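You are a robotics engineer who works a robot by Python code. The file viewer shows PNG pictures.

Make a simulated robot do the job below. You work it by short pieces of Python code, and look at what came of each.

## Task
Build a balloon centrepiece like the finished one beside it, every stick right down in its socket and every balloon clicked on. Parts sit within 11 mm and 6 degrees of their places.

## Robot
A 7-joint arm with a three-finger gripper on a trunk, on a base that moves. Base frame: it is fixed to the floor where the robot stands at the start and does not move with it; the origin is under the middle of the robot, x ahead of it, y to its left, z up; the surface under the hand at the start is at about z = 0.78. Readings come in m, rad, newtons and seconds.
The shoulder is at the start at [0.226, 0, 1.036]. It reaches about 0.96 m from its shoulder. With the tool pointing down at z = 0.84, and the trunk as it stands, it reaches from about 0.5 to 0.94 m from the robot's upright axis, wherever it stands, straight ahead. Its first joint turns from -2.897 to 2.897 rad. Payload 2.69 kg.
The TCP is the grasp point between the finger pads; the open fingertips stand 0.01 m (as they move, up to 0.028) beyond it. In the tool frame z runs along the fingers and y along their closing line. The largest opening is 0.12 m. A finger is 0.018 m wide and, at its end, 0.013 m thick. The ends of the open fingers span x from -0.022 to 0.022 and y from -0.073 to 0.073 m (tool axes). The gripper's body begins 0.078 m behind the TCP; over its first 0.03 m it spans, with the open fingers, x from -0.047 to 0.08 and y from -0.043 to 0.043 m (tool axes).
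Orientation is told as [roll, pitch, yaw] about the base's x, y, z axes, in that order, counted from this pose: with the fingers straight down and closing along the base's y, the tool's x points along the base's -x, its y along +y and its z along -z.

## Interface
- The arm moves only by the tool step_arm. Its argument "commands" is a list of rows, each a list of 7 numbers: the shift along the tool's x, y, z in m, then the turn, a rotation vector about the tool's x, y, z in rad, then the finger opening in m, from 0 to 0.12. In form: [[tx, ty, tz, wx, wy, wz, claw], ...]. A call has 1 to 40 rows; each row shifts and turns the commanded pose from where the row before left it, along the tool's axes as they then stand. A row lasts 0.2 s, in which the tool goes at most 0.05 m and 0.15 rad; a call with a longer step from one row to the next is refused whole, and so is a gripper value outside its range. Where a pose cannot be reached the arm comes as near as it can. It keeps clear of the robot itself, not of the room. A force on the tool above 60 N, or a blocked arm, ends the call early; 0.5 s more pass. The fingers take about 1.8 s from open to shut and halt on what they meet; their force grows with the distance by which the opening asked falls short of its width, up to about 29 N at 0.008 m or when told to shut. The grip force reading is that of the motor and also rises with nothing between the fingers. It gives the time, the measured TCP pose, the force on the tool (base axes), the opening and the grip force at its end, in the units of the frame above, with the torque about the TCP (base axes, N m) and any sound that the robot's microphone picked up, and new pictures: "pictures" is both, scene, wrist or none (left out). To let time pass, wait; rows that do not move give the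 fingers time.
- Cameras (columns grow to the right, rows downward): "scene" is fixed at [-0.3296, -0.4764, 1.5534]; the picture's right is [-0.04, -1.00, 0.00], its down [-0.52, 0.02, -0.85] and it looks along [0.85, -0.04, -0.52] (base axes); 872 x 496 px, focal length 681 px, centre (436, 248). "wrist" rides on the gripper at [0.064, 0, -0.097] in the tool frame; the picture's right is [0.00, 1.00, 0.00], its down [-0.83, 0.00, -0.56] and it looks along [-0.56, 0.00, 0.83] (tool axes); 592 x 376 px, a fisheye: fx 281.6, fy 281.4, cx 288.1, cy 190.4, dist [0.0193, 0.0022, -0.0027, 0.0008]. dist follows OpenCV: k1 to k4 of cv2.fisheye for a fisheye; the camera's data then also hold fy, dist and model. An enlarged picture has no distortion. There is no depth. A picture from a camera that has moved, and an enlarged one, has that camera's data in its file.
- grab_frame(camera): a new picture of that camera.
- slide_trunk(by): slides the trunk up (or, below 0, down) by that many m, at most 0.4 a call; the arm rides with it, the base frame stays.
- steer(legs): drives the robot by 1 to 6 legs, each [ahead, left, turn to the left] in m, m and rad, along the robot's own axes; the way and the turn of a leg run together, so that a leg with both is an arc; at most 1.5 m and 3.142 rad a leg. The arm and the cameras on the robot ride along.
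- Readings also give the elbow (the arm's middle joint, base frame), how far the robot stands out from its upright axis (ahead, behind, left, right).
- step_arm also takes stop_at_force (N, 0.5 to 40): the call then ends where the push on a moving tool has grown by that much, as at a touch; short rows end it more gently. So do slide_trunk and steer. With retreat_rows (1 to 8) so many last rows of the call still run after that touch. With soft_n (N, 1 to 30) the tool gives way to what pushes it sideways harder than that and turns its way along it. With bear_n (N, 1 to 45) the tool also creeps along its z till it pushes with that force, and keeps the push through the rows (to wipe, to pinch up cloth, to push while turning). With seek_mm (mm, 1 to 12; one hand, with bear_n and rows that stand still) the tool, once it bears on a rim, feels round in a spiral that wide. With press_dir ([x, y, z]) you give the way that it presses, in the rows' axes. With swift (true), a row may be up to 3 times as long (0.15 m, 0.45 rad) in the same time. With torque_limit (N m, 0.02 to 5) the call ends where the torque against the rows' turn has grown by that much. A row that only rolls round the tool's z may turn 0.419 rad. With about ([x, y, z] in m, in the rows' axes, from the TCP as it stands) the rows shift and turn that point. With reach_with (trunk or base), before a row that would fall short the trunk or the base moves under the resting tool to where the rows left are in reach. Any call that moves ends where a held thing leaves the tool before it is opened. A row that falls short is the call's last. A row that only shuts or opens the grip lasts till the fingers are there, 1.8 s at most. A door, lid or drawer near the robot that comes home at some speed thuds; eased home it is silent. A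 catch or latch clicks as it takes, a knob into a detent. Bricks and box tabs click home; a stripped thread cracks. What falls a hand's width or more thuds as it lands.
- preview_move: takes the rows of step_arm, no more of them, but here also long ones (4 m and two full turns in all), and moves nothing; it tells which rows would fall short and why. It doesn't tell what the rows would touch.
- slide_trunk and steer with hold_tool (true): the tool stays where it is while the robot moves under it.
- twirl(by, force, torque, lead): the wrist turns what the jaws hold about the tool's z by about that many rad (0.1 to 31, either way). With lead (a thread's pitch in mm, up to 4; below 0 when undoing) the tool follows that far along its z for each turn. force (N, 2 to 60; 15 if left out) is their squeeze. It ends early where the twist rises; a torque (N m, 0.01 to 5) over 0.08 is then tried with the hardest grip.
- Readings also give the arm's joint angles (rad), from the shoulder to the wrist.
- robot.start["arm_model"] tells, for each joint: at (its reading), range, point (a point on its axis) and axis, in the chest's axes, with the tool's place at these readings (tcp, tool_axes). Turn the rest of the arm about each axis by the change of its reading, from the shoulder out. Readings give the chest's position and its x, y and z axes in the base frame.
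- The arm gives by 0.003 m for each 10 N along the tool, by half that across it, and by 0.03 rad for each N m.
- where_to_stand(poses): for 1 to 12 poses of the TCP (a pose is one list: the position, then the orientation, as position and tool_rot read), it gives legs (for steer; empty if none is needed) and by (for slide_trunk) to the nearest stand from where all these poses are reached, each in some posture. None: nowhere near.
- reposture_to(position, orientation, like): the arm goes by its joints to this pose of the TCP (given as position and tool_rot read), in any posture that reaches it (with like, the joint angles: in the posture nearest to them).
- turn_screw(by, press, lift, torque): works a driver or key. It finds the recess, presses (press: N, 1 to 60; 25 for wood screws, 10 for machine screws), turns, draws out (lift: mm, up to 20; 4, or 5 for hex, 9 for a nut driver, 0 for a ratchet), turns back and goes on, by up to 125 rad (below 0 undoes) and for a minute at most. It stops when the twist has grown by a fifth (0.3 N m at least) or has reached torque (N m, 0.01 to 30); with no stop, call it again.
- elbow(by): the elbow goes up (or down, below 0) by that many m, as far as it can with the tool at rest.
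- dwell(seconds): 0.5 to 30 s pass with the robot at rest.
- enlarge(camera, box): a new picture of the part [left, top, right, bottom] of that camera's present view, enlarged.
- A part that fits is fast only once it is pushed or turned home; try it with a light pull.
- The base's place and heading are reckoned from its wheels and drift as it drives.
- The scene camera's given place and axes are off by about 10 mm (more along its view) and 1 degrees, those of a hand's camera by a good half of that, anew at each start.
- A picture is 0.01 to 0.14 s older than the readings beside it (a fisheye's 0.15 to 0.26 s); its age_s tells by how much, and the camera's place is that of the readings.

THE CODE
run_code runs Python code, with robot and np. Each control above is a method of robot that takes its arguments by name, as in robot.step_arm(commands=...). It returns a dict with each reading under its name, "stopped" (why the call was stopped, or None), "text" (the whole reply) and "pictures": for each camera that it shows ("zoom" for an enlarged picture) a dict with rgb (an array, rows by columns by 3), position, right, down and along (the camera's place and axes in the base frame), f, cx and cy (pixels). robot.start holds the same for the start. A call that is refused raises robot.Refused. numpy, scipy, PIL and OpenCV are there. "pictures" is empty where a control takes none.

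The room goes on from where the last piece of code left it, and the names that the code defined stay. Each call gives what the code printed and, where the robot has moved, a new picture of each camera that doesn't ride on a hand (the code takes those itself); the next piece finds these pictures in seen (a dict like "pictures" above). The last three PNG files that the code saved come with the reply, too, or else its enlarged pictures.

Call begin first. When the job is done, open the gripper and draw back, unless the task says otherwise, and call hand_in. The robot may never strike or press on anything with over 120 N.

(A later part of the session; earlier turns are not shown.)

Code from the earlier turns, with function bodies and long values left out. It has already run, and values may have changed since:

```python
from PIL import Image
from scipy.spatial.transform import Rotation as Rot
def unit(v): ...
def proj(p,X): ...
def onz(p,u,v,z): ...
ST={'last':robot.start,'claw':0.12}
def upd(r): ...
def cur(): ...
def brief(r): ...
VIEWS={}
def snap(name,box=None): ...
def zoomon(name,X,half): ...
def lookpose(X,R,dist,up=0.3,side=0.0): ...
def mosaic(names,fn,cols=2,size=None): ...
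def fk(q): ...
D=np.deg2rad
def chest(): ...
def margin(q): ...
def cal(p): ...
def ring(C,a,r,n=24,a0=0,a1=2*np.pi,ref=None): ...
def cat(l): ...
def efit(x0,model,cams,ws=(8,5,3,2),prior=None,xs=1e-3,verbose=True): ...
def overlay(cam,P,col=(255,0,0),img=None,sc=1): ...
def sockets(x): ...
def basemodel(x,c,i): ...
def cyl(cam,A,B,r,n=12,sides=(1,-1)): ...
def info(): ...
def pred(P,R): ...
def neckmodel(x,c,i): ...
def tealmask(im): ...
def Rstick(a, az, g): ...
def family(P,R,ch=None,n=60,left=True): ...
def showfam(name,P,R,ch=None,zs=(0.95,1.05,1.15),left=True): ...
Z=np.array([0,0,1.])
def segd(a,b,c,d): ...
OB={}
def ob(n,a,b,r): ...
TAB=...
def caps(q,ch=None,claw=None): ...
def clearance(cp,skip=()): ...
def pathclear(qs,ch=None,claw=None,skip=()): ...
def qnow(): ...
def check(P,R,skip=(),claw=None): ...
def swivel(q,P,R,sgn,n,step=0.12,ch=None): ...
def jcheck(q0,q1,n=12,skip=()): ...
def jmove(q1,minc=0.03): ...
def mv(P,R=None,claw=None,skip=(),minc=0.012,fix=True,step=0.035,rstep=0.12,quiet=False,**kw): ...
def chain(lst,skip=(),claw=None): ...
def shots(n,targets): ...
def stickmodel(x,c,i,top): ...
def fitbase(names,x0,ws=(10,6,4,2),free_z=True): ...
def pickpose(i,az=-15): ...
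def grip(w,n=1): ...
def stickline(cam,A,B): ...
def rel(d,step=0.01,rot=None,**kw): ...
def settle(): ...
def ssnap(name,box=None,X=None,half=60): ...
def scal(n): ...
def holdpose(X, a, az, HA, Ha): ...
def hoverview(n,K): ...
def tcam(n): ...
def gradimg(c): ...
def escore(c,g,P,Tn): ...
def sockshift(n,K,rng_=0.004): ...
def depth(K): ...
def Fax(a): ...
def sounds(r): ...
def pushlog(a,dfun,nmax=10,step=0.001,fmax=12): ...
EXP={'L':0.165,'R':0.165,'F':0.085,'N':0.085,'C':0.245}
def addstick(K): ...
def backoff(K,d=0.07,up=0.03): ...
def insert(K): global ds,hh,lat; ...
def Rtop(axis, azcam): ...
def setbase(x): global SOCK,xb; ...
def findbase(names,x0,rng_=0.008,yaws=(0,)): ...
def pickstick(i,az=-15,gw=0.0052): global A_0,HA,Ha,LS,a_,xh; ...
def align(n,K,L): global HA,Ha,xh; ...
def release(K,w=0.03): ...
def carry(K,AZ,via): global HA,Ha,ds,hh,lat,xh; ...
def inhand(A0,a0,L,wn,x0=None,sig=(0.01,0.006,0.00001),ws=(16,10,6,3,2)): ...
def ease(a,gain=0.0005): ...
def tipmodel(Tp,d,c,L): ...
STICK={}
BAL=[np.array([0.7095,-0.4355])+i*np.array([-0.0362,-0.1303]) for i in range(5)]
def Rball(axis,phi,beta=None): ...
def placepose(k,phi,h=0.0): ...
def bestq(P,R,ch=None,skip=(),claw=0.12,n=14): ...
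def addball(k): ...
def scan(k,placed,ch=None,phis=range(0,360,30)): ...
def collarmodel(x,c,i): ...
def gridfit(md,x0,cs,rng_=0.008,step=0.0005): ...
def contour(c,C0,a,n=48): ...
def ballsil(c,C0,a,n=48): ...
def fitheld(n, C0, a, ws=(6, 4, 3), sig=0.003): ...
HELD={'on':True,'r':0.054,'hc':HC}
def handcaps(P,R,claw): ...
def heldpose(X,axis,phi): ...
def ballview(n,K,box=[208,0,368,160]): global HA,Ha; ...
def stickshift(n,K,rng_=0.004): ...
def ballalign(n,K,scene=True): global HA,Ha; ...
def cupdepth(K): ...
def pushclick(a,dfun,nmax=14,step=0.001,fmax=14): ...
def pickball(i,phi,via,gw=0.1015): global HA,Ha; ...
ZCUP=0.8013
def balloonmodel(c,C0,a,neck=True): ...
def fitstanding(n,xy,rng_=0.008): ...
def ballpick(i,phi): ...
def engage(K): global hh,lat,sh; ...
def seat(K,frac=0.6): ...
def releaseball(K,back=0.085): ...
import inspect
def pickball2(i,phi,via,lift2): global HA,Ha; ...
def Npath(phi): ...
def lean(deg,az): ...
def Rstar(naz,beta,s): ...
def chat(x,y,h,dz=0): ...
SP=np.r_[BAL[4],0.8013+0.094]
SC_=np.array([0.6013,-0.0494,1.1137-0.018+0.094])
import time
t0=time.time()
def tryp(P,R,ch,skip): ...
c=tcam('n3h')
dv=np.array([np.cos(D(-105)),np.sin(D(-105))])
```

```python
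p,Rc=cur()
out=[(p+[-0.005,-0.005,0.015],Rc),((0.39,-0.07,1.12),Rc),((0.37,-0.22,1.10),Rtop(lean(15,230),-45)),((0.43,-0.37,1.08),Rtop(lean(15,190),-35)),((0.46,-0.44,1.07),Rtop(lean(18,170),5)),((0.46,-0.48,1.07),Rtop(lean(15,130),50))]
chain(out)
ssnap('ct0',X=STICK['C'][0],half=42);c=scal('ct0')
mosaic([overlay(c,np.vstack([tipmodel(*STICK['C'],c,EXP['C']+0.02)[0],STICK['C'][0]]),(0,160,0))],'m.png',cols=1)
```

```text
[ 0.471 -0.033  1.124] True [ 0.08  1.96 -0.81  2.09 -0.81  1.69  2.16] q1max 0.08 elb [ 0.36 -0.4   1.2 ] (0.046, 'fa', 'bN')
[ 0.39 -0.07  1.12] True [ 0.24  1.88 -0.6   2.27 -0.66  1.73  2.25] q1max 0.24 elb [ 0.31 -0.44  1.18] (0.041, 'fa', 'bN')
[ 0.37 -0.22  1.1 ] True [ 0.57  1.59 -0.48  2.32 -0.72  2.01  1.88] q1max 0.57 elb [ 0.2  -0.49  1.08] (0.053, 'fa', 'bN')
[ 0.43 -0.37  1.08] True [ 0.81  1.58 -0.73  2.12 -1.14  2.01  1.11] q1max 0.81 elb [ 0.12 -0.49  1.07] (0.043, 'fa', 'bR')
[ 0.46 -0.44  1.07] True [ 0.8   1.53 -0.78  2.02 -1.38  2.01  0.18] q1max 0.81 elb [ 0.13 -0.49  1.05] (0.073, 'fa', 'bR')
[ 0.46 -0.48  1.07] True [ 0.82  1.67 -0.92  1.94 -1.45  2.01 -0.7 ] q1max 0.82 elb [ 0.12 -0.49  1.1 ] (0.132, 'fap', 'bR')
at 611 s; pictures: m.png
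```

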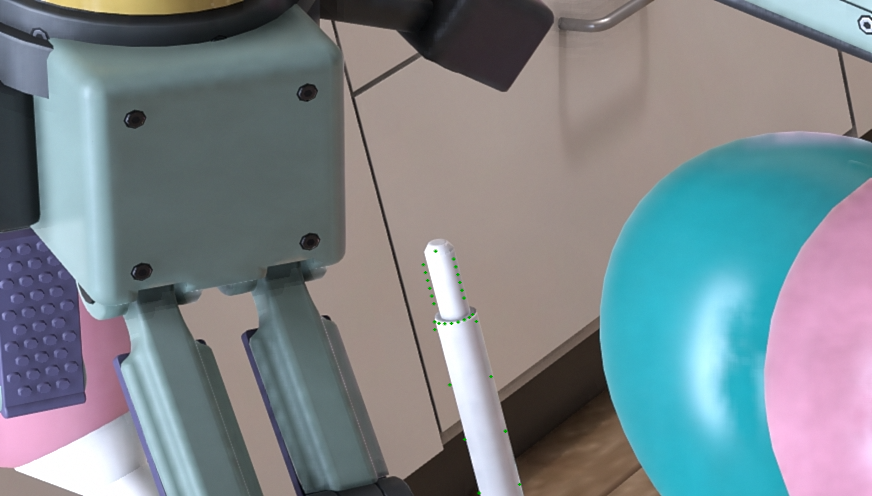

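```python
for P,R in out: mv(P,R,fix=False,step=0.025,rstep=0.1)
snap('fl1');Image.fromarray(VIEWS['fl1']['rgb']).resize((1184,752)).save('fl.png')
c=tcam('fl1');print(c['along'],c['down'])
```

```text
at [ 0.4724 -0.0351  1.1226] err mm [ 1.5 -1.8 -0.9] mrad [1. 1. 2.] q [ 0.09  1.96 -0.81  2.09 -0.81  1.69  2.15] elb [ 0.36 -0.4   1.19] F [-0.6, 0.7, 0.6] cl (0.052, 'fa', 'bN')
at [ 0.3904 -0.0688  1.1215] err mm [0.4 1.2 1.5] mrad [ 2. -4.  2.] q [ 0.24  1.88 -0.59  2.27 -0.66  1.73  2.25] elb [ 0.31 -0.44  1.18] F [0.4, 0.1, 0.3] cl (0.05, 'fa', 'bN')
at [ 0.3663 -0.2199  1.0984] err mm [-3.7  0.1 -1.6] mrad [-1.  6. -2.] q [ 0.8   1.72 -0.57  2.32 -0.68  1.84  1.68] elb [ 0.13 -0.48  1.12] F [-0.2, 0.3, -0.4] cl (0.07, 'fa', 'bR')
at [ 0.4311 -0.3667  1.0817] err mm [1.1 3.3 1.7] mrad [ 4. -2.  5.] q [ 1.01  1.78 -0.87  2.12 -1.02  1.75  0.98] elb [ 0.06 -0.46  1.14] F [0.0, 0.1, 0.0] cl (0.066, 'fa', 'bR')
at [ 0.4592 -0.4425  1.0697] err mm [-0.8 -2.5 -0.3] mrad [-9.  2.  1.] q [ 0.99  1.76 -0.96  2.02 -1.23  1.73  0.09] elb [ 0.07 -0.47  1.12] F [0.2, -0.7, 0.1] cl (0.127, 'fap', 'bR')
at [ 0.4613 -0.48    1.069 ] err mm [ 1.3  0.  -1. ] mrad [ 5.  3. -4.] q [ 0.96  1.87 -1.06  1.94 -1.3   1.77 -0.75] elb [ 0.09 -0.46  1.16] F [-0.8, -0.1, 0.4] cl (0.15, 'cam', 'bR')
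[-0.2221 -0.5901 -0.7762] [-0.6282 -0.5222  0.5768]
at 621 s; pictures: scene, fl.png
```

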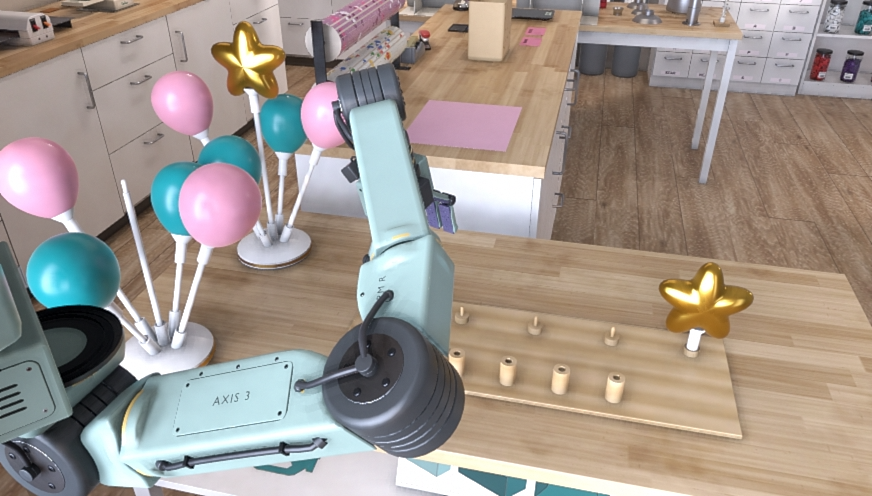

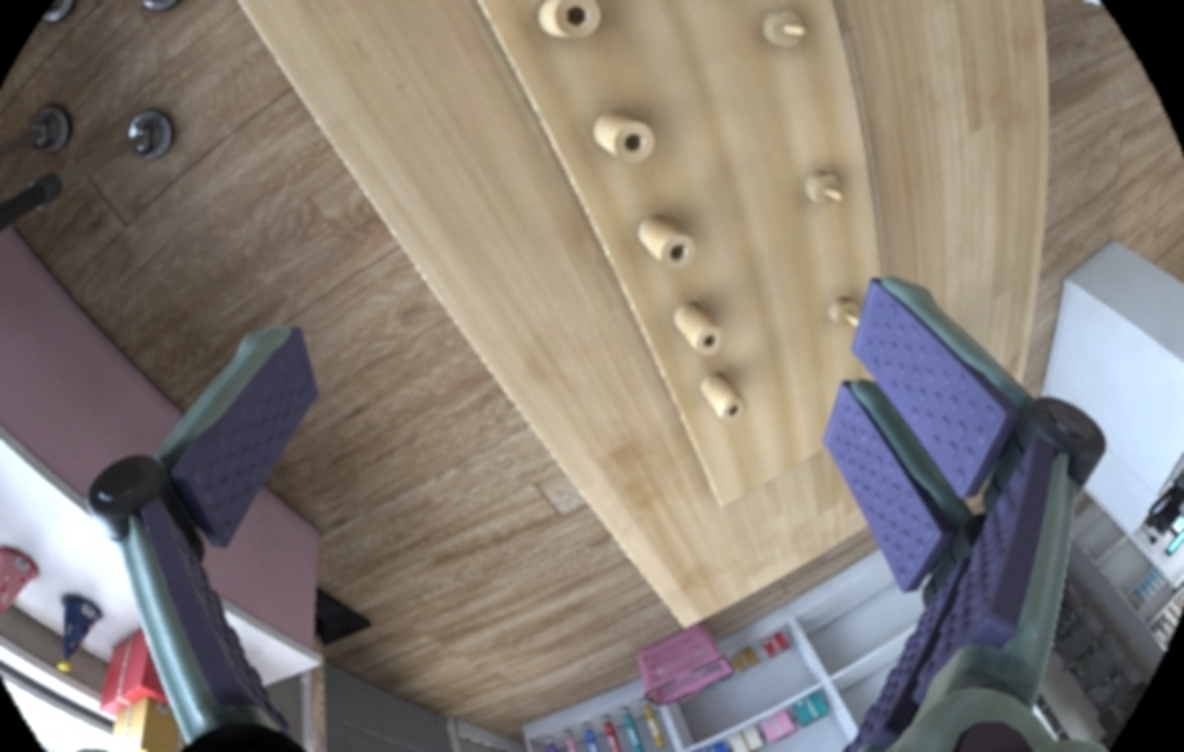

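```python
u_=TAB['u'];v_=TAB['v']
for uv,z in [((318,535),0),((30,245),0),((320,660),0.9),((5,432),0.9),((690,628),0.78),((240,0),0.78),((345,625),0)]:
    X=onz(c,uv[0]/2,uv[1]/2,z);print(uv,np.round(X,2),'u %.2f v %.2f'%(X@u_,X@v_))
print(ST['last']['stands out'],np.array([0.0485,0.0504,0])@v_)
for s_ in (0.5,0.56,0.62):
  for du in (0.0,0.035):
    x,y=np.array([0.0485,0.0504])+s_*dv+du*u_[:2];ch=chat(x,y,-0.97)
    Rp=Rstar(-15.5,-34,1)
    print(s_,du,'pick',tryp(SP-0.008*Rp[:,2],Rp,ch,('bal4',)),'| pre',tryp(SP-0.14*Rp[:,2],Rp,ch,('bal4',)))
```

```text
(318, 535) [-0.76 -1.1   0.  ] u -0.45 v -1.26
(30, 245) [-0.43  0.    0.  ] u -0.42 v -0.11
(320, 660) [ 0.05 -0.66  0.9 ] u 0.22 v -0.63
(5, 432) [ 0.15 -0.35  0.9 ] u 0.23 v -0.30
(690, 628) [ 0.19 -1.23  0.78] u 0.50 v -1.14
(240, 0) [ 0.42 -0.32  0.78] u 0.49 v -0.20
(345, 625) [-1.16 -1.47  0.  ] u -0.74 v -1.72
[0.747, 0.306, 0.306, 0.326] 0.0612353853324413
0.5 0.0 pick [ 0.3  1.6 -1.4  0.9 -1.1  1.7 -1.5] m0.28 cl0.080 table | pre --
0.5 0.035 pick [ 0.4  1.5 -1.3  1.2 -1.2  1.7 -1.4] m0.26 cl0.080 table | pre [ 0.3  1.8 -1.5  0.7 -0.9  1.9 -1.7] m0.09 cl0.189 table
0.56 0.0 pick [ 0.3  1.9 -1.9  1.1 -0.5  1.4 -1.6] m0.28 cl0.080 table | pre [ 0.2  1.9 -1.6  0.7 -0.7  1.8 -1.6] m0.21 cl0.189 table
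0.56 0.035 pick [ 0.4  1.5 -1.4  1.3 -1.1  1.6 -1.3] m0.41 cl0.080 table | pre [ 0.4  1.8 -1.4  1.  -0.9  1.8 -1.5] m0.22 cl0.189 table
0.62 0.0 pick [ 0.2  1.4 -1.1  1.3 -1.3  1.7 -1.2] m0.28 cl0.080 table | pre [ 0.2  1.7 -1.3  1.  -1.   1.8 -1.3] m0.21 cl0.189 table
0.62 0.035 pick [ 0.3  1.4 -1.3  1.4 -1.2  1.6 -1.1] m0.38 cl0.080 table | pre [ 0.4  1.8 -1.4  1.2 -0.8  1.7 -1.3] m0.33 cl0.189 table
at 621 s; pictures: none, as the robot has not moved
```

```python
HOME=np.array(ST['last']['robot x, y, heading'])
def drive(xy):
    x0,y0,h0=ST['last']['robot x, y, heading'];dl=Rot.from_rotvec([0,0,-h0]).as_matrix()[:2,:2]@(np.array(xy[:2])-[x0,y0])
    r=upd(robot.steer(legs=[[float(dl[0]),float(dl[1]),0.0]]));print(r['stopped'],r['robot x, y, heading'],r['position'],sounds(r));settle();return r
r=drive(HOME[:2]+0.56*dv+0.03*u_[:2]);info()
```

```text
None [-0.0732, -0.5064, -0.956] [0.3433, -1.0335, 1.0682] []
elbow [-0.028, -1.0223, 1.1602] q [0.958, 1.874, -1.054, 1.939, -1.302, 1.773, -0.745]
at 625 s; pictures: scene
```

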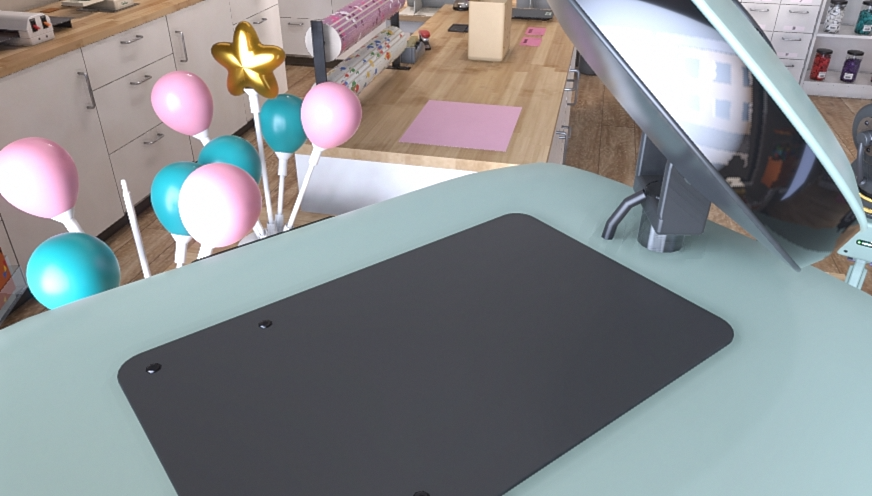

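```python
Xc=np.r_[BAL[4],0.83]
R1=Rtop(lean(25,170),120);P1=lookpose(Xc+[0,0,0.03],R1,0.26,up=0.35)
R2=Rtop(lean(20,165),165);P2=lookpose(Xc+[0,0,0.03],R2,0.25,up=0.35)
Rp=Rstar(-15.5,-36,1);P3=SP-0.14*Rp[:,2]
chain([(P1,R1),(P2,R2),(P1+[0,0,0.04],R1),(P3,Rp)]);chain([(P1,R1),(P3,Rp),(SP-0.008*Rp[:,2],Rp),(SP-0.008*Rp[:,2]+[0,0,0.08],Rp)],skip=('bal4',))
```

```text
[ 0.498 -0.942  1.001] True [ 0.64  1.7  -1.17  1.99 -1.53  1.52 -1.61] q1max 0.94 elb [ 0.08 -1.05  1.1 ] (0.042, 'fc', 'bal4')
[ 0.516 -0.942  0.998] True [ 0.54  1.74 -1.21  1.89 -1.52  1.59 -2.46] q1max 0.63 elb [ 0.12 -1.04  1.11] (0.038, 'fa', 'bal4')
[ 0.498 -0.942  1.041] True [ 0.62  1.76 -1.11  1.93 -1.46  1.56 -1.63] q1max 0.62 elb [ 0.09 -1.04  1.12] (0.042, 'fa', 'bal4')
[ 0.542 -1.034  1.009] True [ 0.32  1.67 -1.23  0.95 -1.02  1.87 -1.42] q1max 0.61 elb [ 0.19 -1.02  1.08] (0.054, 'fb', 'bal4')
[ 0.498 -0.942  1.001] True [ 0.64  1.7  -1.17  1.99 -1.53  1.52 -1.61] q1max 0.94 elb [ 0.08 -1.05  1.1 ] (0.171, 'fa', 'table')
[ 0.542 -1.034  1.009] True [ 0.32  1.67 -1.22  0.95 -1.03  1.88 -1.41] q1max 0.62 elb [ 0.19 -1.02  1.08] (0.171, 'fa', 'table')
[ 0.562 -0.959  0.902] True [ 0.37  1.49 -1.31  1.29 -1.11  1.64 -1.28] q1max 0.37 elb [ 0.18 -1.03  1.02] (0.087, 'fc', 'table')
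[ 0.562 -0.959  0.982] True [ 0.33  1.6  -1.23  1.22 -1.03  1.73 -1.23] q1max 0.36 elb [ 0.19 -1.03  1.06] (0.114, 'fc', 'table')
at 625 s; pictures: none, as the robot has not moved
```

```python
R1=Rtop(lean(25,165),115);P1=lookpose(Xc+[0,0,0.03],R1,0.28,up=0.25)
R2=Rtop(lean(28,165),165);P2=lookpose(Xc+[0,0,0.03],R2,0.27,up=0.25)
mv(P1,R1);zoomon('sa',Xc+[0,0,0.045],125);snap('saf')
mv(P2,R2);zoomon('sb',Xc+[0,0,0.045],125);snap('sbf')
def starpts(C,naz,up=Z):
    n=np.array([np.cos(D(naz)),np.sin(D(naz)),0]);l=np.cross(up,n);ctr=C+0.094*up
    return np.array([ctr+0.077*(np.cos(D(t))*up+np.sin(D(t))*l) for t in range(0,360,72)]+[ctr-0.0285*n])
C0=np.r_[BAL[4],ZCUP]
ims=[]
for n in ('sa','sb'):
    c=cal(n);ims.append(overlay(c,np.vstack([starpts(C0,-15.5),ring(C0,Z,0.0088,16)[0],ring(np.r_[BAL[3],ZCUP],Z,0.0088,16)[0]])))
mosaic(ims,'m.png',cols=2)
```

```text
at [ 0.4859 -0.9082  1.0032] err mm [ 0.8 -0.3 -0.8] mrad [ 2.  2. -0.] q [ 0.63  1.76 -1.17  2.09 -1.52  1.52 -1.41] elb [ 0.08 -1.04  1.12] F [-0.2, 0.1, -0.4] cl (0.055, 'fc', 'bal4')
at [ 0.468  -0.9287  0.9869] err mm [-0.3  0.3  0.1] mrad [-2.  1. -1.] q [ 0.73  1.69 -1.18  2.16 -1.59  1.48 -2.37] elb [ 0.05 -1.05  1.09] F [-0.4, -0.7, 0.4] cl (0.055, 'fc', 'bal4')
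at 633 s; pictures: scene, m.png
```

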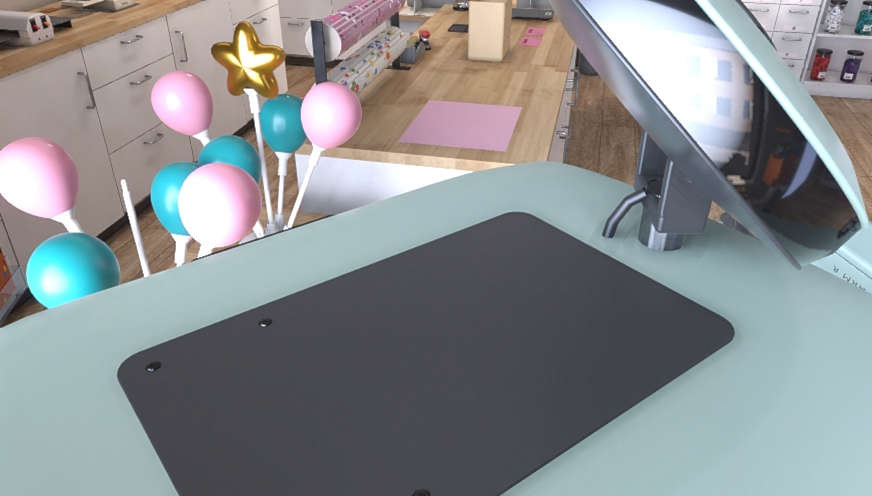

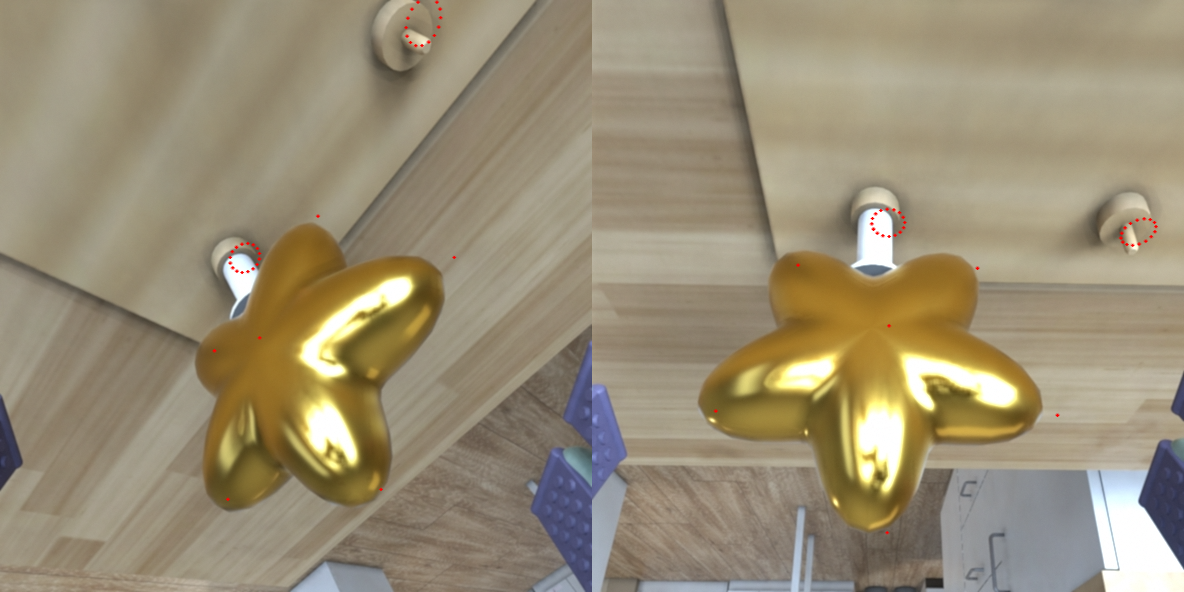

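```python
import cv2
from scipy.spatial import cKDTree
SPRM=np.array([0.061,0.016,0.0285,1.0,0.0,0.094])
def starloc(th,ph,prm=None):
    prm=SPRM if prm is None else prm
    r=prm[0]+prm[1]*np.cos(5*th)+prm[4]*np.cos(10*th);cp=np.cos(ph);sp=np.sin(ph)
    return np.c_[prm[2]*np.sign(sp)*np.abs(sp)**prm[3],r*cp*np.sin(th),r*cp*np.cos(th)]   # n,l,up
TH,PH=np.meshgrid(np.linspace(0,2*np.pi,361),np.linspace(-np.pi/2,np.pi/2,91));THf,PHf=TH.ravel(),PH.ravel()
def starsil(c,ctr,Q,prm=None,nn=110):
    X=starloc(THf,PHf,prm)@Q.T+ctr;uv=proj(c,X);H,W=c['rgb'].shape[:2];k=2
    g=np.clip(uv,-3000,3000).reshape(91,361,2);m=np.zeros((H*k,W*k),np.uint8)
    for i in range(0,91,1): cv2.fillPoly(m,[np.round(g[i]*k).astype(np.int32)],1)
    ct=max(cv2.findContours(m,cv2.RETR_EXTERNAL,cv2.CHAIN_APPROX_NONE)[0],key=len)[:,0,:]/k
    ii=np.linspace(0,len(ct),nn,endpoint=False).astype(int);pts=ct[ii];tg=ct[(ii+10)%len(ct)]-ct[(ii-10)%len(ct)]
    ok=(pts[:,0]>6)&(pts[:,0]<W-7)&(pts[:,1]>6)&(pts[:,1]<H-7);pts,tg=pts[ok],tg[ok]
    j=cKDTree(uv).query(pts)[1];Tn=tg[:,:1]*np.array(c['right'])+tg[:,1:]*np.array(c['down'])
    return THf[j],PHf[j],Tn/np.linalg.norm(Tn,axis=1)[:,None]
def Qstar(naz): return Rot.from_rotvec([0,0,D(naz)]).as_matrix()
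def fitstar(cs,ctr,Q,ws=(14,8,5,3),shape=False,cup=True,sig=(0.01,0.1),tiltsig=None,verbose=True):
    global SPRM
    prm=SPRM.copy()
    for w in ws:
        sl=[starsil(c,ctr,Q,prm) for c in cs];C=ctr-prm[5]*Q[:,2];A=Q[:,2]
        cp=[cat([cyl(c,C+0.002*A,C+0.02*A,0.0088,8),ring(C,A,0.0088,12,-1.3,1.3,c['position']-C)]) for c in cs]
        def md(x,c,i):
            Rx=Rot.from_rotvec(x[3:6]).as_matrix();pr=prm+(x[6:]*[1,1,1,30,1,1] if shape else 0)
            P=starloc(sl[i][0],sl[i][1],pr)@(Rx@Q).T+ctr+x[:3];Tn=sl[i][2]
            if cup and (cup is True or cup[i]): P=np.vstack([P,(cp[i][0]-ctr-(pr[5]-prm[5])*A)@Rx.T+ctr+x[:3]]);Tn=np.vstack([Tn,cp[i][1]])
            return P,Tn
        ts=tiltsig or sig[1]
        x=efit(np.zeros(12 if shape else 6),md,cs,ws=(w,),prior=lambda x:np.r_[x[:3]/sig[0],x[3:6]/[ts,ts,sig[1]],x[6:]/0.003],verbose=verbose and w==ws[-1])
        out=[md(x,c,i)[0] for i,c in enumerate(cs)]
        ctr=ctr+x[:3];Q=Rot.from_rotvec(x[3:6]).as_matrix()@Q
        if shape: prm=prm+x[6:]*[1,1,1,30,1,1]
    if shape: SPRM=prm
    if verbose: print('  ctr',np.round(ctr,4),'cup',np.round(ctr-prm[5]*Q[:,2],4),'naz %.1f'%np.rad2deg(np.arctan2(Q[1,0],Q[0,0])),'up',np.round(Q[:,2],3),np.round(prm,4))
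    return ctr,Q,[overlay(c,o) for c,o in zip(cs,out)]
sc,sQ,ims=fitstar([cal('sa'),cal('sb')],SP-0.007*v_,Qstar(-15.5),ws=(12,8,6,4,3),shape=True)
mosaic(ims,'m.png',cols=2)
```

```text
fit median px 0.40
  ctr [ 0.5623 -0.9613  0.8946] cup [ 0.5622 -0.9613  0.801 ] naz -15.7 up [0.002 0.    1.   ] [0.0614 0.0149 0.0281 0.9486 0.0002 0.0936]
at 633 s; pictures: m.png
```

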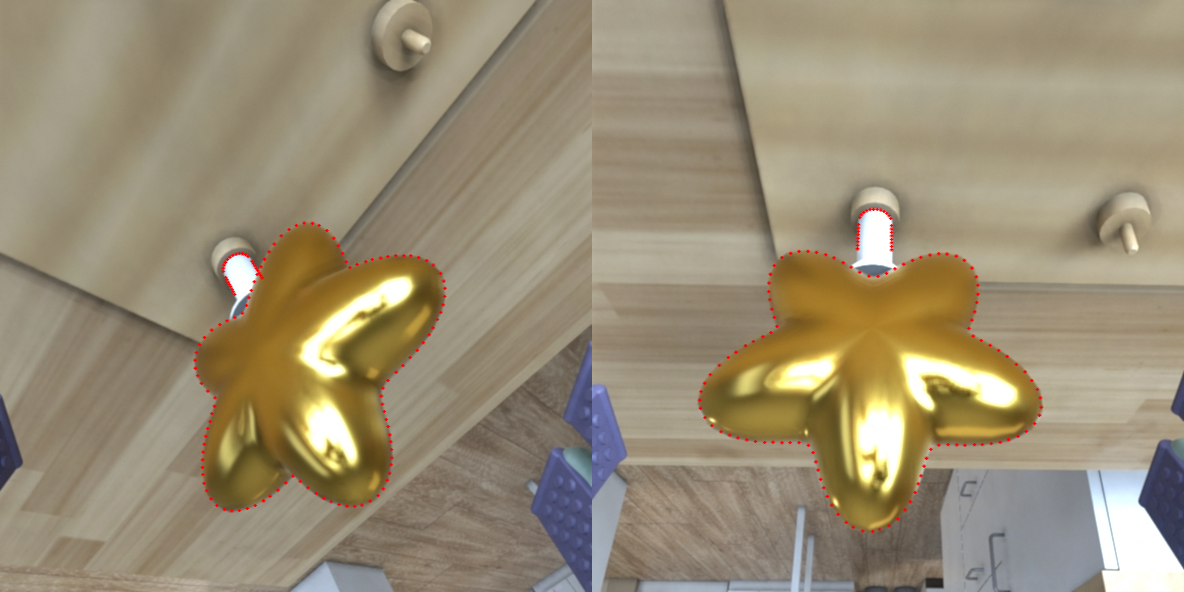

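```python
ob('bal4',sc,None,0.078)
BS=-36;Rp=Rstar(-15.7,BS,1)
chain([(P1+[0,0,0.04],R1),(sc-0.13*Rp[:,2]+[0,0,0.01],Rp)])
mv(P1+[0,0,0.04],R1,fix=False);mv(sc-0.13*Rp[:,2]+[0,0,0.01],Rp,fix=False);mv(sc-0.09*Rp[:,2],Rp,skip=('bal4',),step=0.015)
snap('sc',[138,0,438,300]);snap('scf')
sc2,sQ2,ims=fitstar([tcam('sc')],sc,sQ,ws=(8,5,3),cup=False,tiltsig=0.0005,sig=(0.002,0.03))
p,Rc=cur();print('in tool',Rc.T@(sc2-p),Rc.T@sQ2[:,0])
mosaic(ims,'m.png',cols=1)
```

```text
[ 0.485 -0.908  1.044] True [ 0.62  1.81 -1.1   2.03 -1.45  1.56 -1.44] q1max 0.72 elb [ 0.08 -1.04  1.14] (0.063, 'fa', 'bal4')
[ 0.542 -1.035  1.01 ] True [ 0.32  1.68 -1.24  0.95 -1.02  1.87 -1.42] q1max 0.61 elb [ 0.19 -1.02  1.09] (0.056, 'fc', 'bal4')
at [ 0.485  -0.9079  1.0447] err mm [-0.1  0.   0.7] mrad [-0.  3.  2.] q [ 0.62  1.82 -1.1   2.02 -1.44  1.56 -1.44] elb [ 0.08 -1.04  1.14] F [-0.7, 0.3, -0.3] cl (0.099, 'fa', 'bal4')
at [ 0.5411 -1.0363  1.009 ] err mm [-0.6 -1.4 -0.7] mrad [ 6. -3. -1.] q [ 0.32  1.68 -1.24  0.95 -1.01  1.87 -1.42] elb [ 0.19 -1.03  1.09] F [0.6, -0.4, -1.0] cl (0.065, 'fc', 'bal4')
at [ 0.5496 -1.0111  0.9671] err mm [ 1.6  1.2 -0.3] mrad [2. 5. 1.] q [ 0.35  1.61 -1.26  1.09 -1.04  1.78 -1.36] elb [ 0.18 -1.03  1.06] F [-0.2, -0.1, -0.6] cl (0.153, 'fc', 'table')
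code130:17: RuntimeWarning: invalid value encountered in divide
  return THf[j],PHf[j],Tn/np.linalg.norm(Tn,axis=1)[:,None]
Traceback (most recent call last):
  File "code131", line 6, in <module>
    sc2,sQ2,ims=fitstar([tcam('sc')],sc,sQ,ws=(8,5,3),cup=False,tiltsig=0.0005,sig=(0.002,0.03))
                ~~~~~~~^^^^^^^^^^^^^^^^^^^^^^^^^^^^^^^^^^^^^^^^^^^^^^^^^^^^^^^^^^^^^^^^^^^^^^^^^
  File "code130", line 31, in fitstar
    x=efit(np.zeros(12 if shape else 6),md,cs,ws=(w,),prior=lambda x:np.r_[x[:3]/sig[0],x[3:6]/[ts,ts,sig[1]],x[6:]/0.003],verbose=verbose and w==ws[-1])
  File "code18", line 39, in efit
    s=least_squares(res,x,loss='cauchy',f_scale=max(0.7,w/4),x_scale=xs,max_nfev=30);x=s.x
ValueError: Residuals are not finite in the initial point.
at 641 s; pictures: scene, 1166_zoom.png
```

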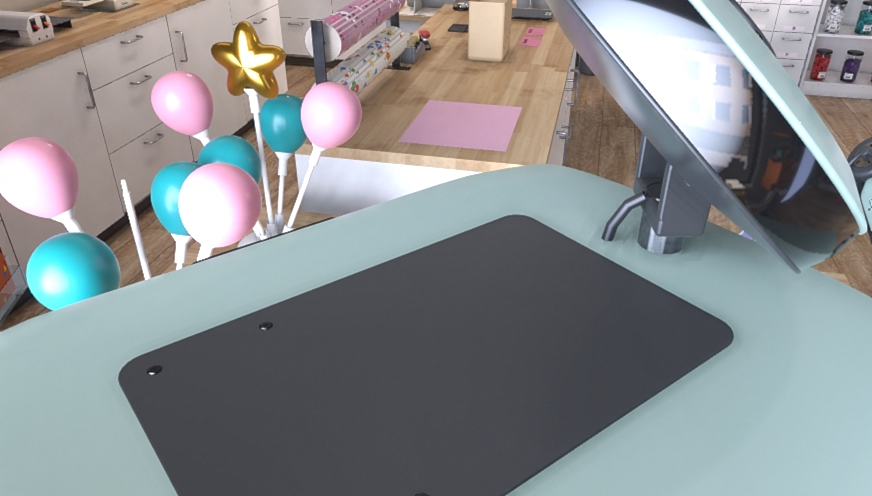

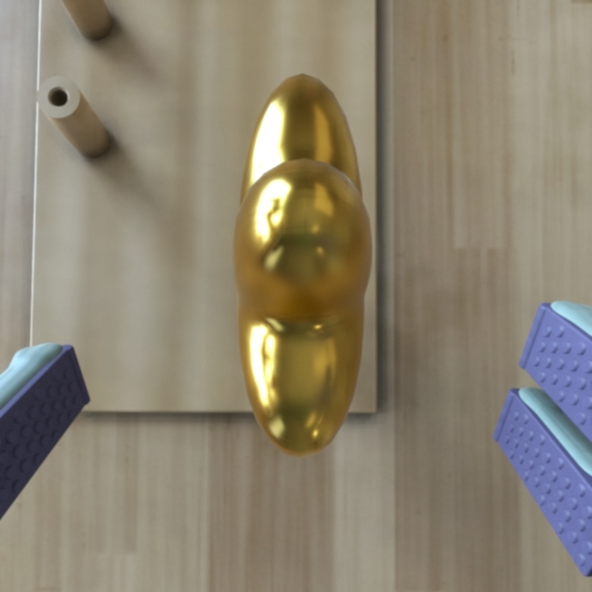

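```python
def starsil(c,ctr,Q,prm=None,nn=110):
    X=starloc(THf,PHf,prm)@Q.T+ctr;uv=proj(c,X);H,W=c['rgb'].shape[:2];k=2
    g=np.round(np.clip(uv,-3000,3000).reshape(91,361,2)*k).astype(np.int32);m=np.zeros((H*k,W*k),np.uint8)
    for j in range(0,360,2): cv2.fillPoly(m,[np.vstack([g[:,j],g[::-1,j+2]])],1);cv2.fillPoly(m,[np.ascontiguousarray(g[:,j])],1)
    m=cv2.morphologyEx(m,cv2.MORPH_CLOSE,np.ones((5,5),np.uint8))
    ct=max(cv2.findContours(m,cv2.RETR_EXTERNAL,cv2.CHAIN_APPROX_NONE)[0],key=len)[:,0,:]/k
    ii=np.linspace(0,len(ct),nn,endpoint=False).astype(int);pts=ct[ii];tg=ct[(ii+10)%len(ct)]-ct[(ii-10)%len(ct)]
    ok=(pts[:,0]>6)&(pts[:,0]<W-7)&(pts[:,1]>6)&(pts[:,1]<H-7)&(np.abs(tg).sum(1)>1);pts,tg=pts[ok],tg[ok]
    j=cKDTree(uv).query(pts)[1];Tn=tg[:,:1]*np.array(c['right'])+tg[:,1:]*np.array(c['down'])
    return THf[j],PHf[j],Tn/np.linalg.norm(Tn,axis=1)[:,None]
sc2,sQ2,ims=fitstar([cal('sa'),cal('sb'),cal('sc')],sc,sQ,ws=(6,4,3),shape=True,cup=[1,1,0])
sc2,sQ2,ims=fitstar([tcam('sc')],sc2,sQ2,ws=(5,3),cup=False,tiltsig=0.0005,sig=(0.002,0.03))
p,Rc=cur();print('in tool',Rc.T@(sc2-p),Rc.T@sQ2[:,0])
mosaic(ims,'m.png',cols=1)
```

```text
fit median px 0.59
  ctr [ 0.564  -0.9623  0.8931] cup [ 0.5631 -0.9618  0.7995] naz -15.5 up [ 0.009 -0.005  1.   ] [0.0613 0.0154 0.0276 0.8748 0.0002 0.0937]
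  fit median px 0.39
  ctr [ 0.5647 -0.9617  0.893 ] cup [ 0.5638 -0.9612  0.7993] naz -15.5 up [ 0.009 -0.005  1.   ] [0.0613 0.0154 0.0276 0.8748 0.0002 0.0937]
in tool [-0.0018  0.0016  0.0903] [-0.0003  1.      0.0049]
at 641 s; pictures: m.png
```

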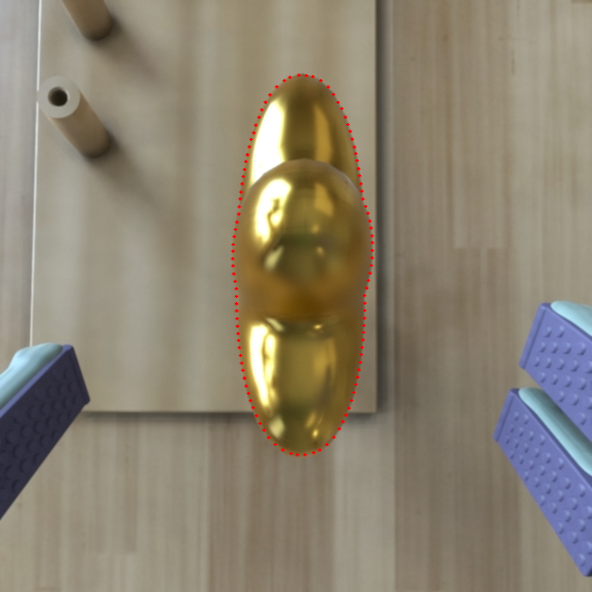

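```python
sc=sc2.copy();sQ=Qstar(-15.5)
r=rel(sc-0.045*Rp[:,2]-cur()[0],step=0.005,stop_at_force=3);settle();brief(r)
snap('sd',[118,0,458,340]);sc,sQ,im1=fitstar([tcam('sd')],sc,sQ,ws=(8,5,3),cup=False,tiltsig=0.0005,sig=(0.002,0.03))
p,Rc=cur();print('in tool',Rc.T@(sc-p),Rc.T@sQ[:,0])
assert not r['stopped']
r=rel(sc-0.004*Rc[:,2]-p,step=0.004,stop_at_force=3);settle();brief(r)
snap('se',[100,0,476,376]);snap('sef');sc,sQ,im2=fitstar([tcam('se')],sc,sQ,ws=(10,6,4),cup=False,tiltsig=0.0005,sig=(0.002,0.03))
p,Rc=cur();print('in tool',Rc.T@(sc-p),Rc.T@sQ[:,0])
mosaic(im1+im2,'m.png',cols=2)
```

```text
t 643.3 pos [ 0.5546 -0.9862  0.929 ] rpy [-0.007  0.629 -1.848] F [-0.4, 0.4, -0.9] open 0.1196 grip 0.1 stopped None
  fit median px 0.36
  ctr [ 0.5632 -0.9606  0.8937] cup [ 0.5632 -0.9606  0.8   ] naz -15.5 up [0. 0. 1.] [0.0613 0.0154 0.0276 0.8748 0.0002 0.0937]
in tool [0.0012 0.0017 0.0444] [ 0.0054  1.     -0.0031]
t 646.5 pos [ 0.562  -0.9653  0.8976] rpy [-0.007  0.629 -1.848] F [-0.3, 0.5, -1.3] open 0.1196 grip 0.0 stopped None
  fit median px 0.57
  ctr [ 0.5625 -0.9626  0.8937] cup [ 0.5625 -0.9626  0.8001] naz -15.5 up [-0. -0.  1.] [0.0613 0.0154 0.0276 0.8748 0.0002 0.0937]
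in tool [-0.0001 -0.0002  0.0047] [ 0.0057  1.     -0.0032]
at 647 s; pictures: scene, m.png
```

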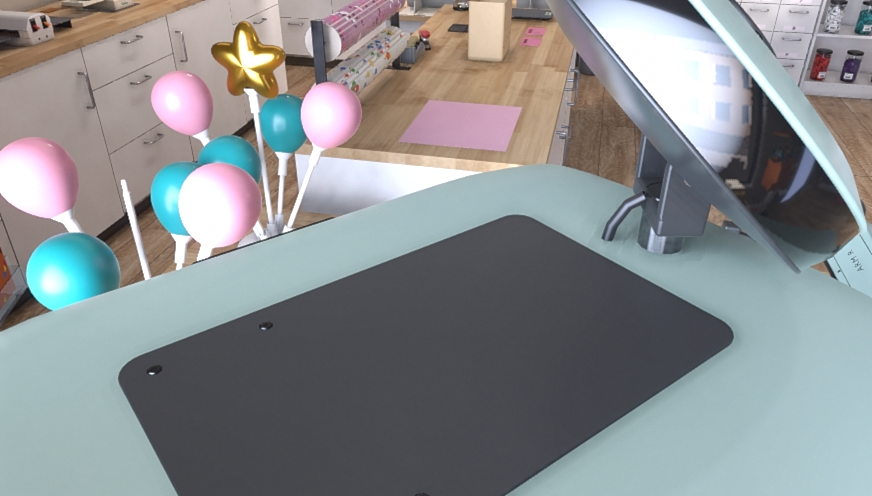

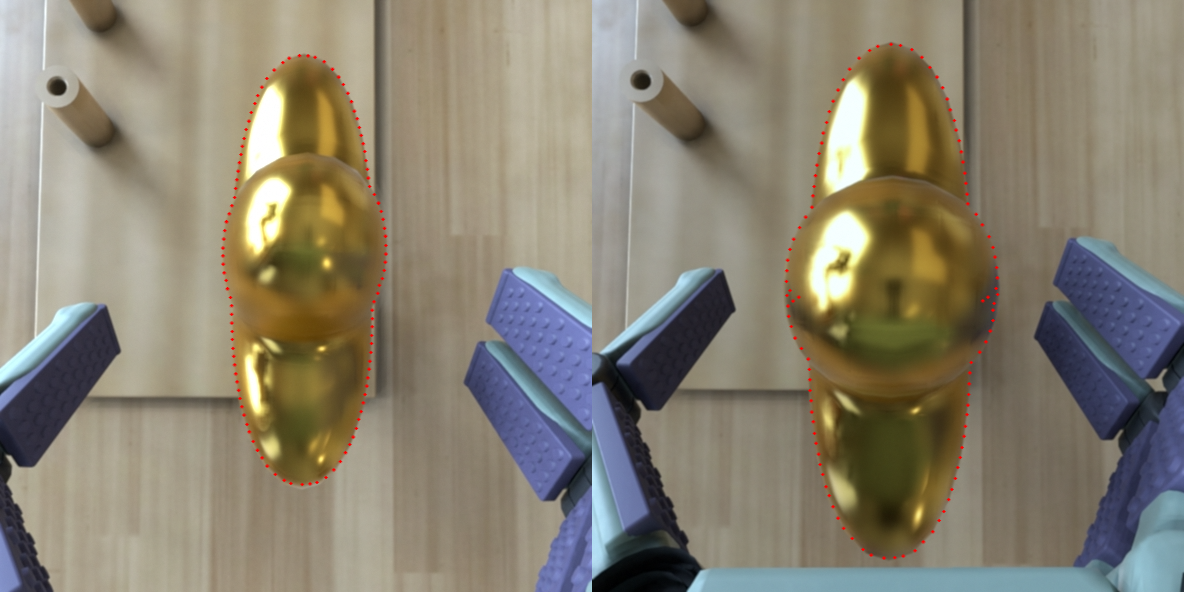

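```python
STC0=Rc.T@(sc-p);STQ0=Rc.T@sQ
grip(0.08,2)
for w in (0.068,0.064,0.0605,0.057,0.0535,0.05,0.0465,0.043):
    r=grip(w,2)
    if r['grip_force']>14: break
settle();snap('sf',[100,0,476,376]);snap('sff');p,Rc=cur()
sc3,sQ3,im2=fitstar([tcam('sf')],p+Rc@STC0,Rc@STQ0,ws=(6,4,3),cup=False,sig=(0.002,0.03))
print('in tool',Rc.T@(sc3-p),Rc.T@sQ3[:,0],Rc.T@sQ3[:,2],STQ0[:,2]);brief(ST['last'])
mosaic([VIEWS['se']['rgb']]+im2,'m.png',cols=2)
```

```text
opening 0.0798 grip 0.0 F [-0.2, 0.6, 0.6] None
opening 0.0675 grip 0.0 F [-0.1, 0.5, 0.2] None
opening 0.0634 grip 0.1 F [-0.4, 0.2, -1.3] None
opening 0.0606 grip 0.0 F [0.6, -0.1, 0.1] None
opening 0.057 grip 0.1 F [0.2, 0.5, 0.7] None
opening 0.0536 grip 0.1 F [0.5, 0.0, -0.6] None
opening 0.0524 grip 7.2 F [-0.7, -0.5, -0.8] None
opening 0.0524 grip 16.8 F [0.2, -1.1, 0.2] None
  fit median px 0.43
  ctr [ 0.563  -0.9628  0.8937] cup [ 0.5629 -0.962   0.8   ] naz -15.4 up [ 0.001 -0.009  1.   ] [0.0613 0.0154 0.0276 0.8748 0.0002 0.0937]
in tool [-0.0002  0.0003  0.0046] [0.0051 1.     0.0006] [ 0.5819 -0.0025 -0.8133] [ 0.5882 -0.006  -0.8087]
t 653.2 pos [ 0.562  -0.9652  0.8976] rpy [-0.007  0.629 -1.848] F [-0.5, 0.4, 0.6] open 0.0524 grip 16.2 stopped None
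at 653 s; pictures: scene, m.png
```

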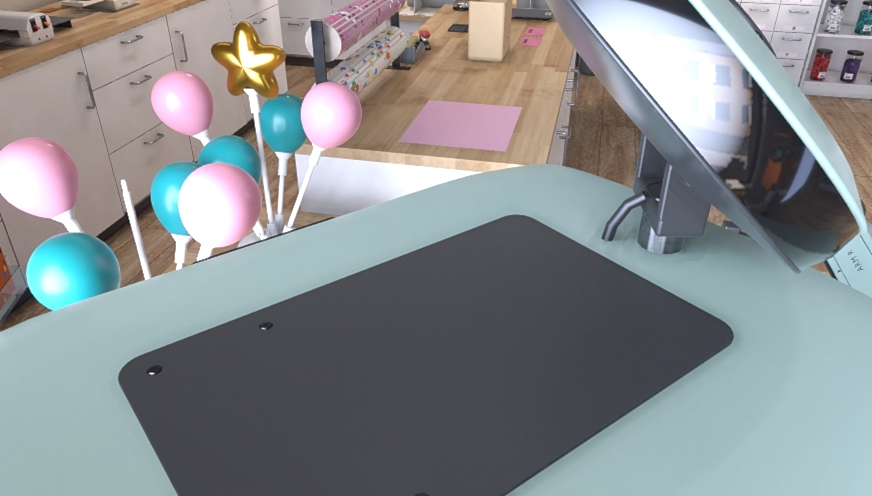

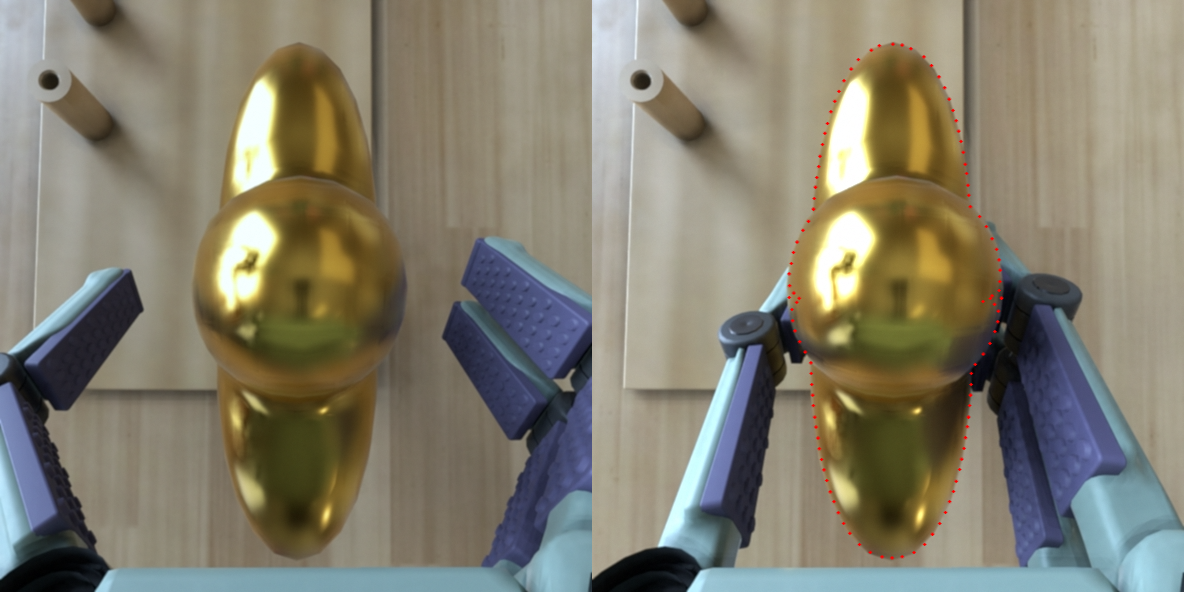

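```python
STC=Rc.T@(sc3-p);STQ=STQ0.copy()
r=rel([0,0,0.035],step=0.003,stop_at_force=5);brief(r);assert not r['stopped']
OB.pop('bal4');HELD.update(on=True,r=0.078,hc=0.0937);Ha=STQ[:,2].copy();HA=STC-0.0937*Ha
r=rel([0,0,0.05],step=0.015);settle();brief(r)
def starinhand(n):
    snap(n,[100,0,476,376]);p,Rc=cur()
    s3,Q3,im=fitstar([tcam(n)],p+Rc@STC,Rc@STQ,ws=(6,4,3),cup=False,sig=(0.002,0.03),verbose=False)
    print('  in tool ctr',np.round(Rc.T@(s3-p)*1000,1),'normal',np.round(Rc.T@Q3[:,0],4),'up',np.round(Rc.T@Q3[:,2],4));return im[0]
im=starinhand('sg')
mosaic([VIEWS['sf']['rgb'],im],'m.png',cols=2)
p,Rc=cur()
tr=[(np.array([0.45,-1.0,1.05]),Rc),(np.array([0.36,-0.97,1.10]),Rc)]
chain(tr);print(HA,Ha)
```

```text
t 656.1 pos [ 0.563  -0.9658  0.9331] rpy [-0.007  0.629 -1.848] F [-0.5, -0.1, -0.4] open 0.0524 grip 16.3 stopped None
t 657.3 pos [ 0.5621 -0.9641  0.9832] rpy [-0.007  0.629 -1.848] F [0.8, 0.6, -0.2] open 0.0524 grip 17.1 stopped None
  in tool ctr [-0.3  0.1  4.6] normal [0.0004 1.     0.0035] up [ 0.5842  0.0026 -0.8116]
[ 0.45 -1.    1.05] True [ 0.58  1.66 -1.13  1.37 -0.91  1.87 -1.2 ] q1max 0.58 elb [ 0.1  -1.05  1.08] (0.099, 'neck', 'table')
[ 0.36 -0.97  1.1 ] True [ 0.79  1.68 -1.01  1.6  -0.76  1.91 -1.07] q1max 0.79 elb [ 0.02 -1.05  1.1 ] (0.164, 'neck', 'table')
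[-0.0554  0.0009  0.0804] [ 0.5882 -0.006  -0.8087]
at 658 s; pictures: scene, m.png
```

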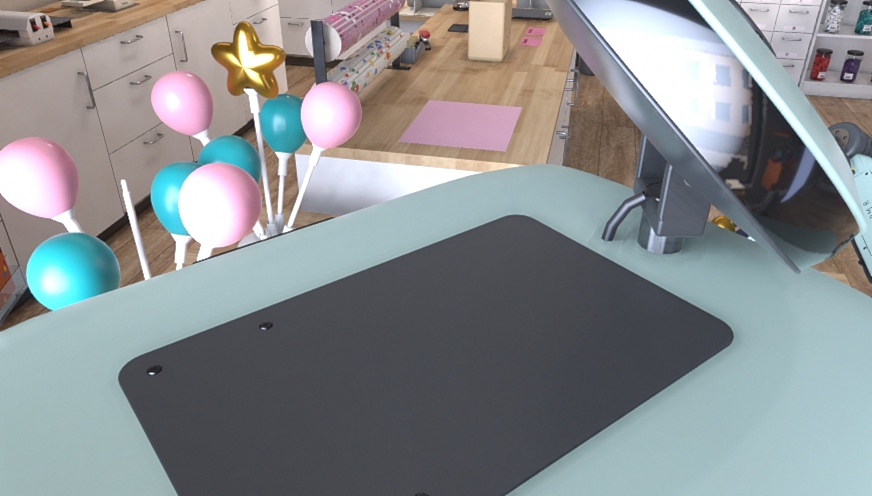

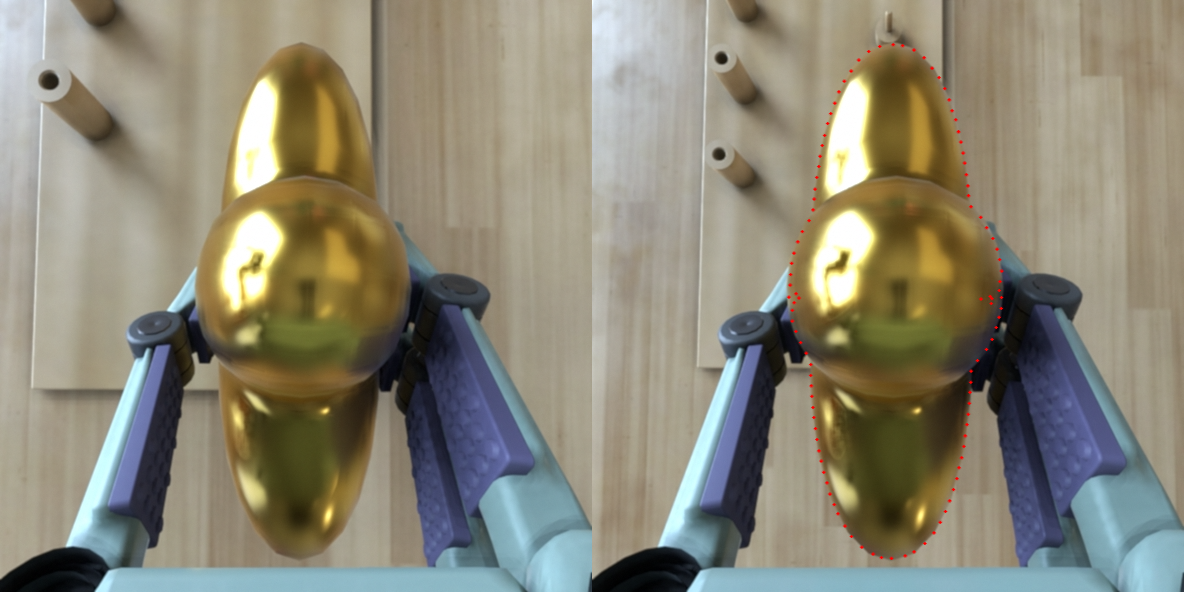

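```python
up=unit(np.array([0.586,0.001,-0.810]));n_=np.array([0.002,1,0.002]);n_=unit(n_-up*(n_@up));STQ=np.c_[n_,np.cross(up,n_),up]
STC=np.array([-0.0002,0.0002,0.0046]);Ha=up.copy();HA=STC-0.0937*Ha
mv((0.45,-1.0,1.05),Rc,fix=False);mv((0.36,-1.02,1.10),Rc,fix=False)
r=drive(HOME[:2]);info();print(clearance(caps(qnow())))
im=starinhand('sh');p,Rc=cur()
ssnap('sh1',X=p+Rc@STC-[0,0,0.02],half=70);c=scal('sh1')
th,ph,_=starsil(c,p+Rc@STC,Rc@STQ)
mosaic([overlay(c,np.vstack([starloc(th,ph)@(Rc@STQ).T+p+Rc@STC,ring(p+Rc@HA,Rc@Ha,0.0088,16)[0]]))],'m.png',cols=1)
```

```text
at [ 0.4522 -1.001   1.0509] err mm [ 2.2 -1.   0.9] mrad [-1. -1. -1.] q [ 0.6   1.71 -1.19  1.36 -0.86  1.83 -1.24] elb [ 0.09 -1.04  1.1 ] F [-0.9, 0.2, -0.4] cl (0.157, 'neck', 'table')
at [ 0.3582 -1.0191  1.0988] err mm [-1.8  0.9 -1.2] mrad [0. 0. 0.] q [ 0.83  1.83 -1.18  1.44 -0.68  1.89 -1.31] elb [ 0.01 -1.03  1.14] F [0.5, 0.4, 0.1] cl (0.204, 'neck', 'table')
None [0.056, 0.046, -0.967] [0.4842, -0.4655, 1.0976] []
elbow [0.1408, -0.4837, 1.1422] q [0.833, 1.824, -1.185, 1.442, -0.682, 1.89, -1.309]
(0.131, 'held', 'bR')
  in tool ctr [-0.1  0.2  4.4] normal [0.0019 1.     0.0009] up [ 0.5839 -0.0004 -0.8118]
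at 665 s; pictures: scene, m.png
```

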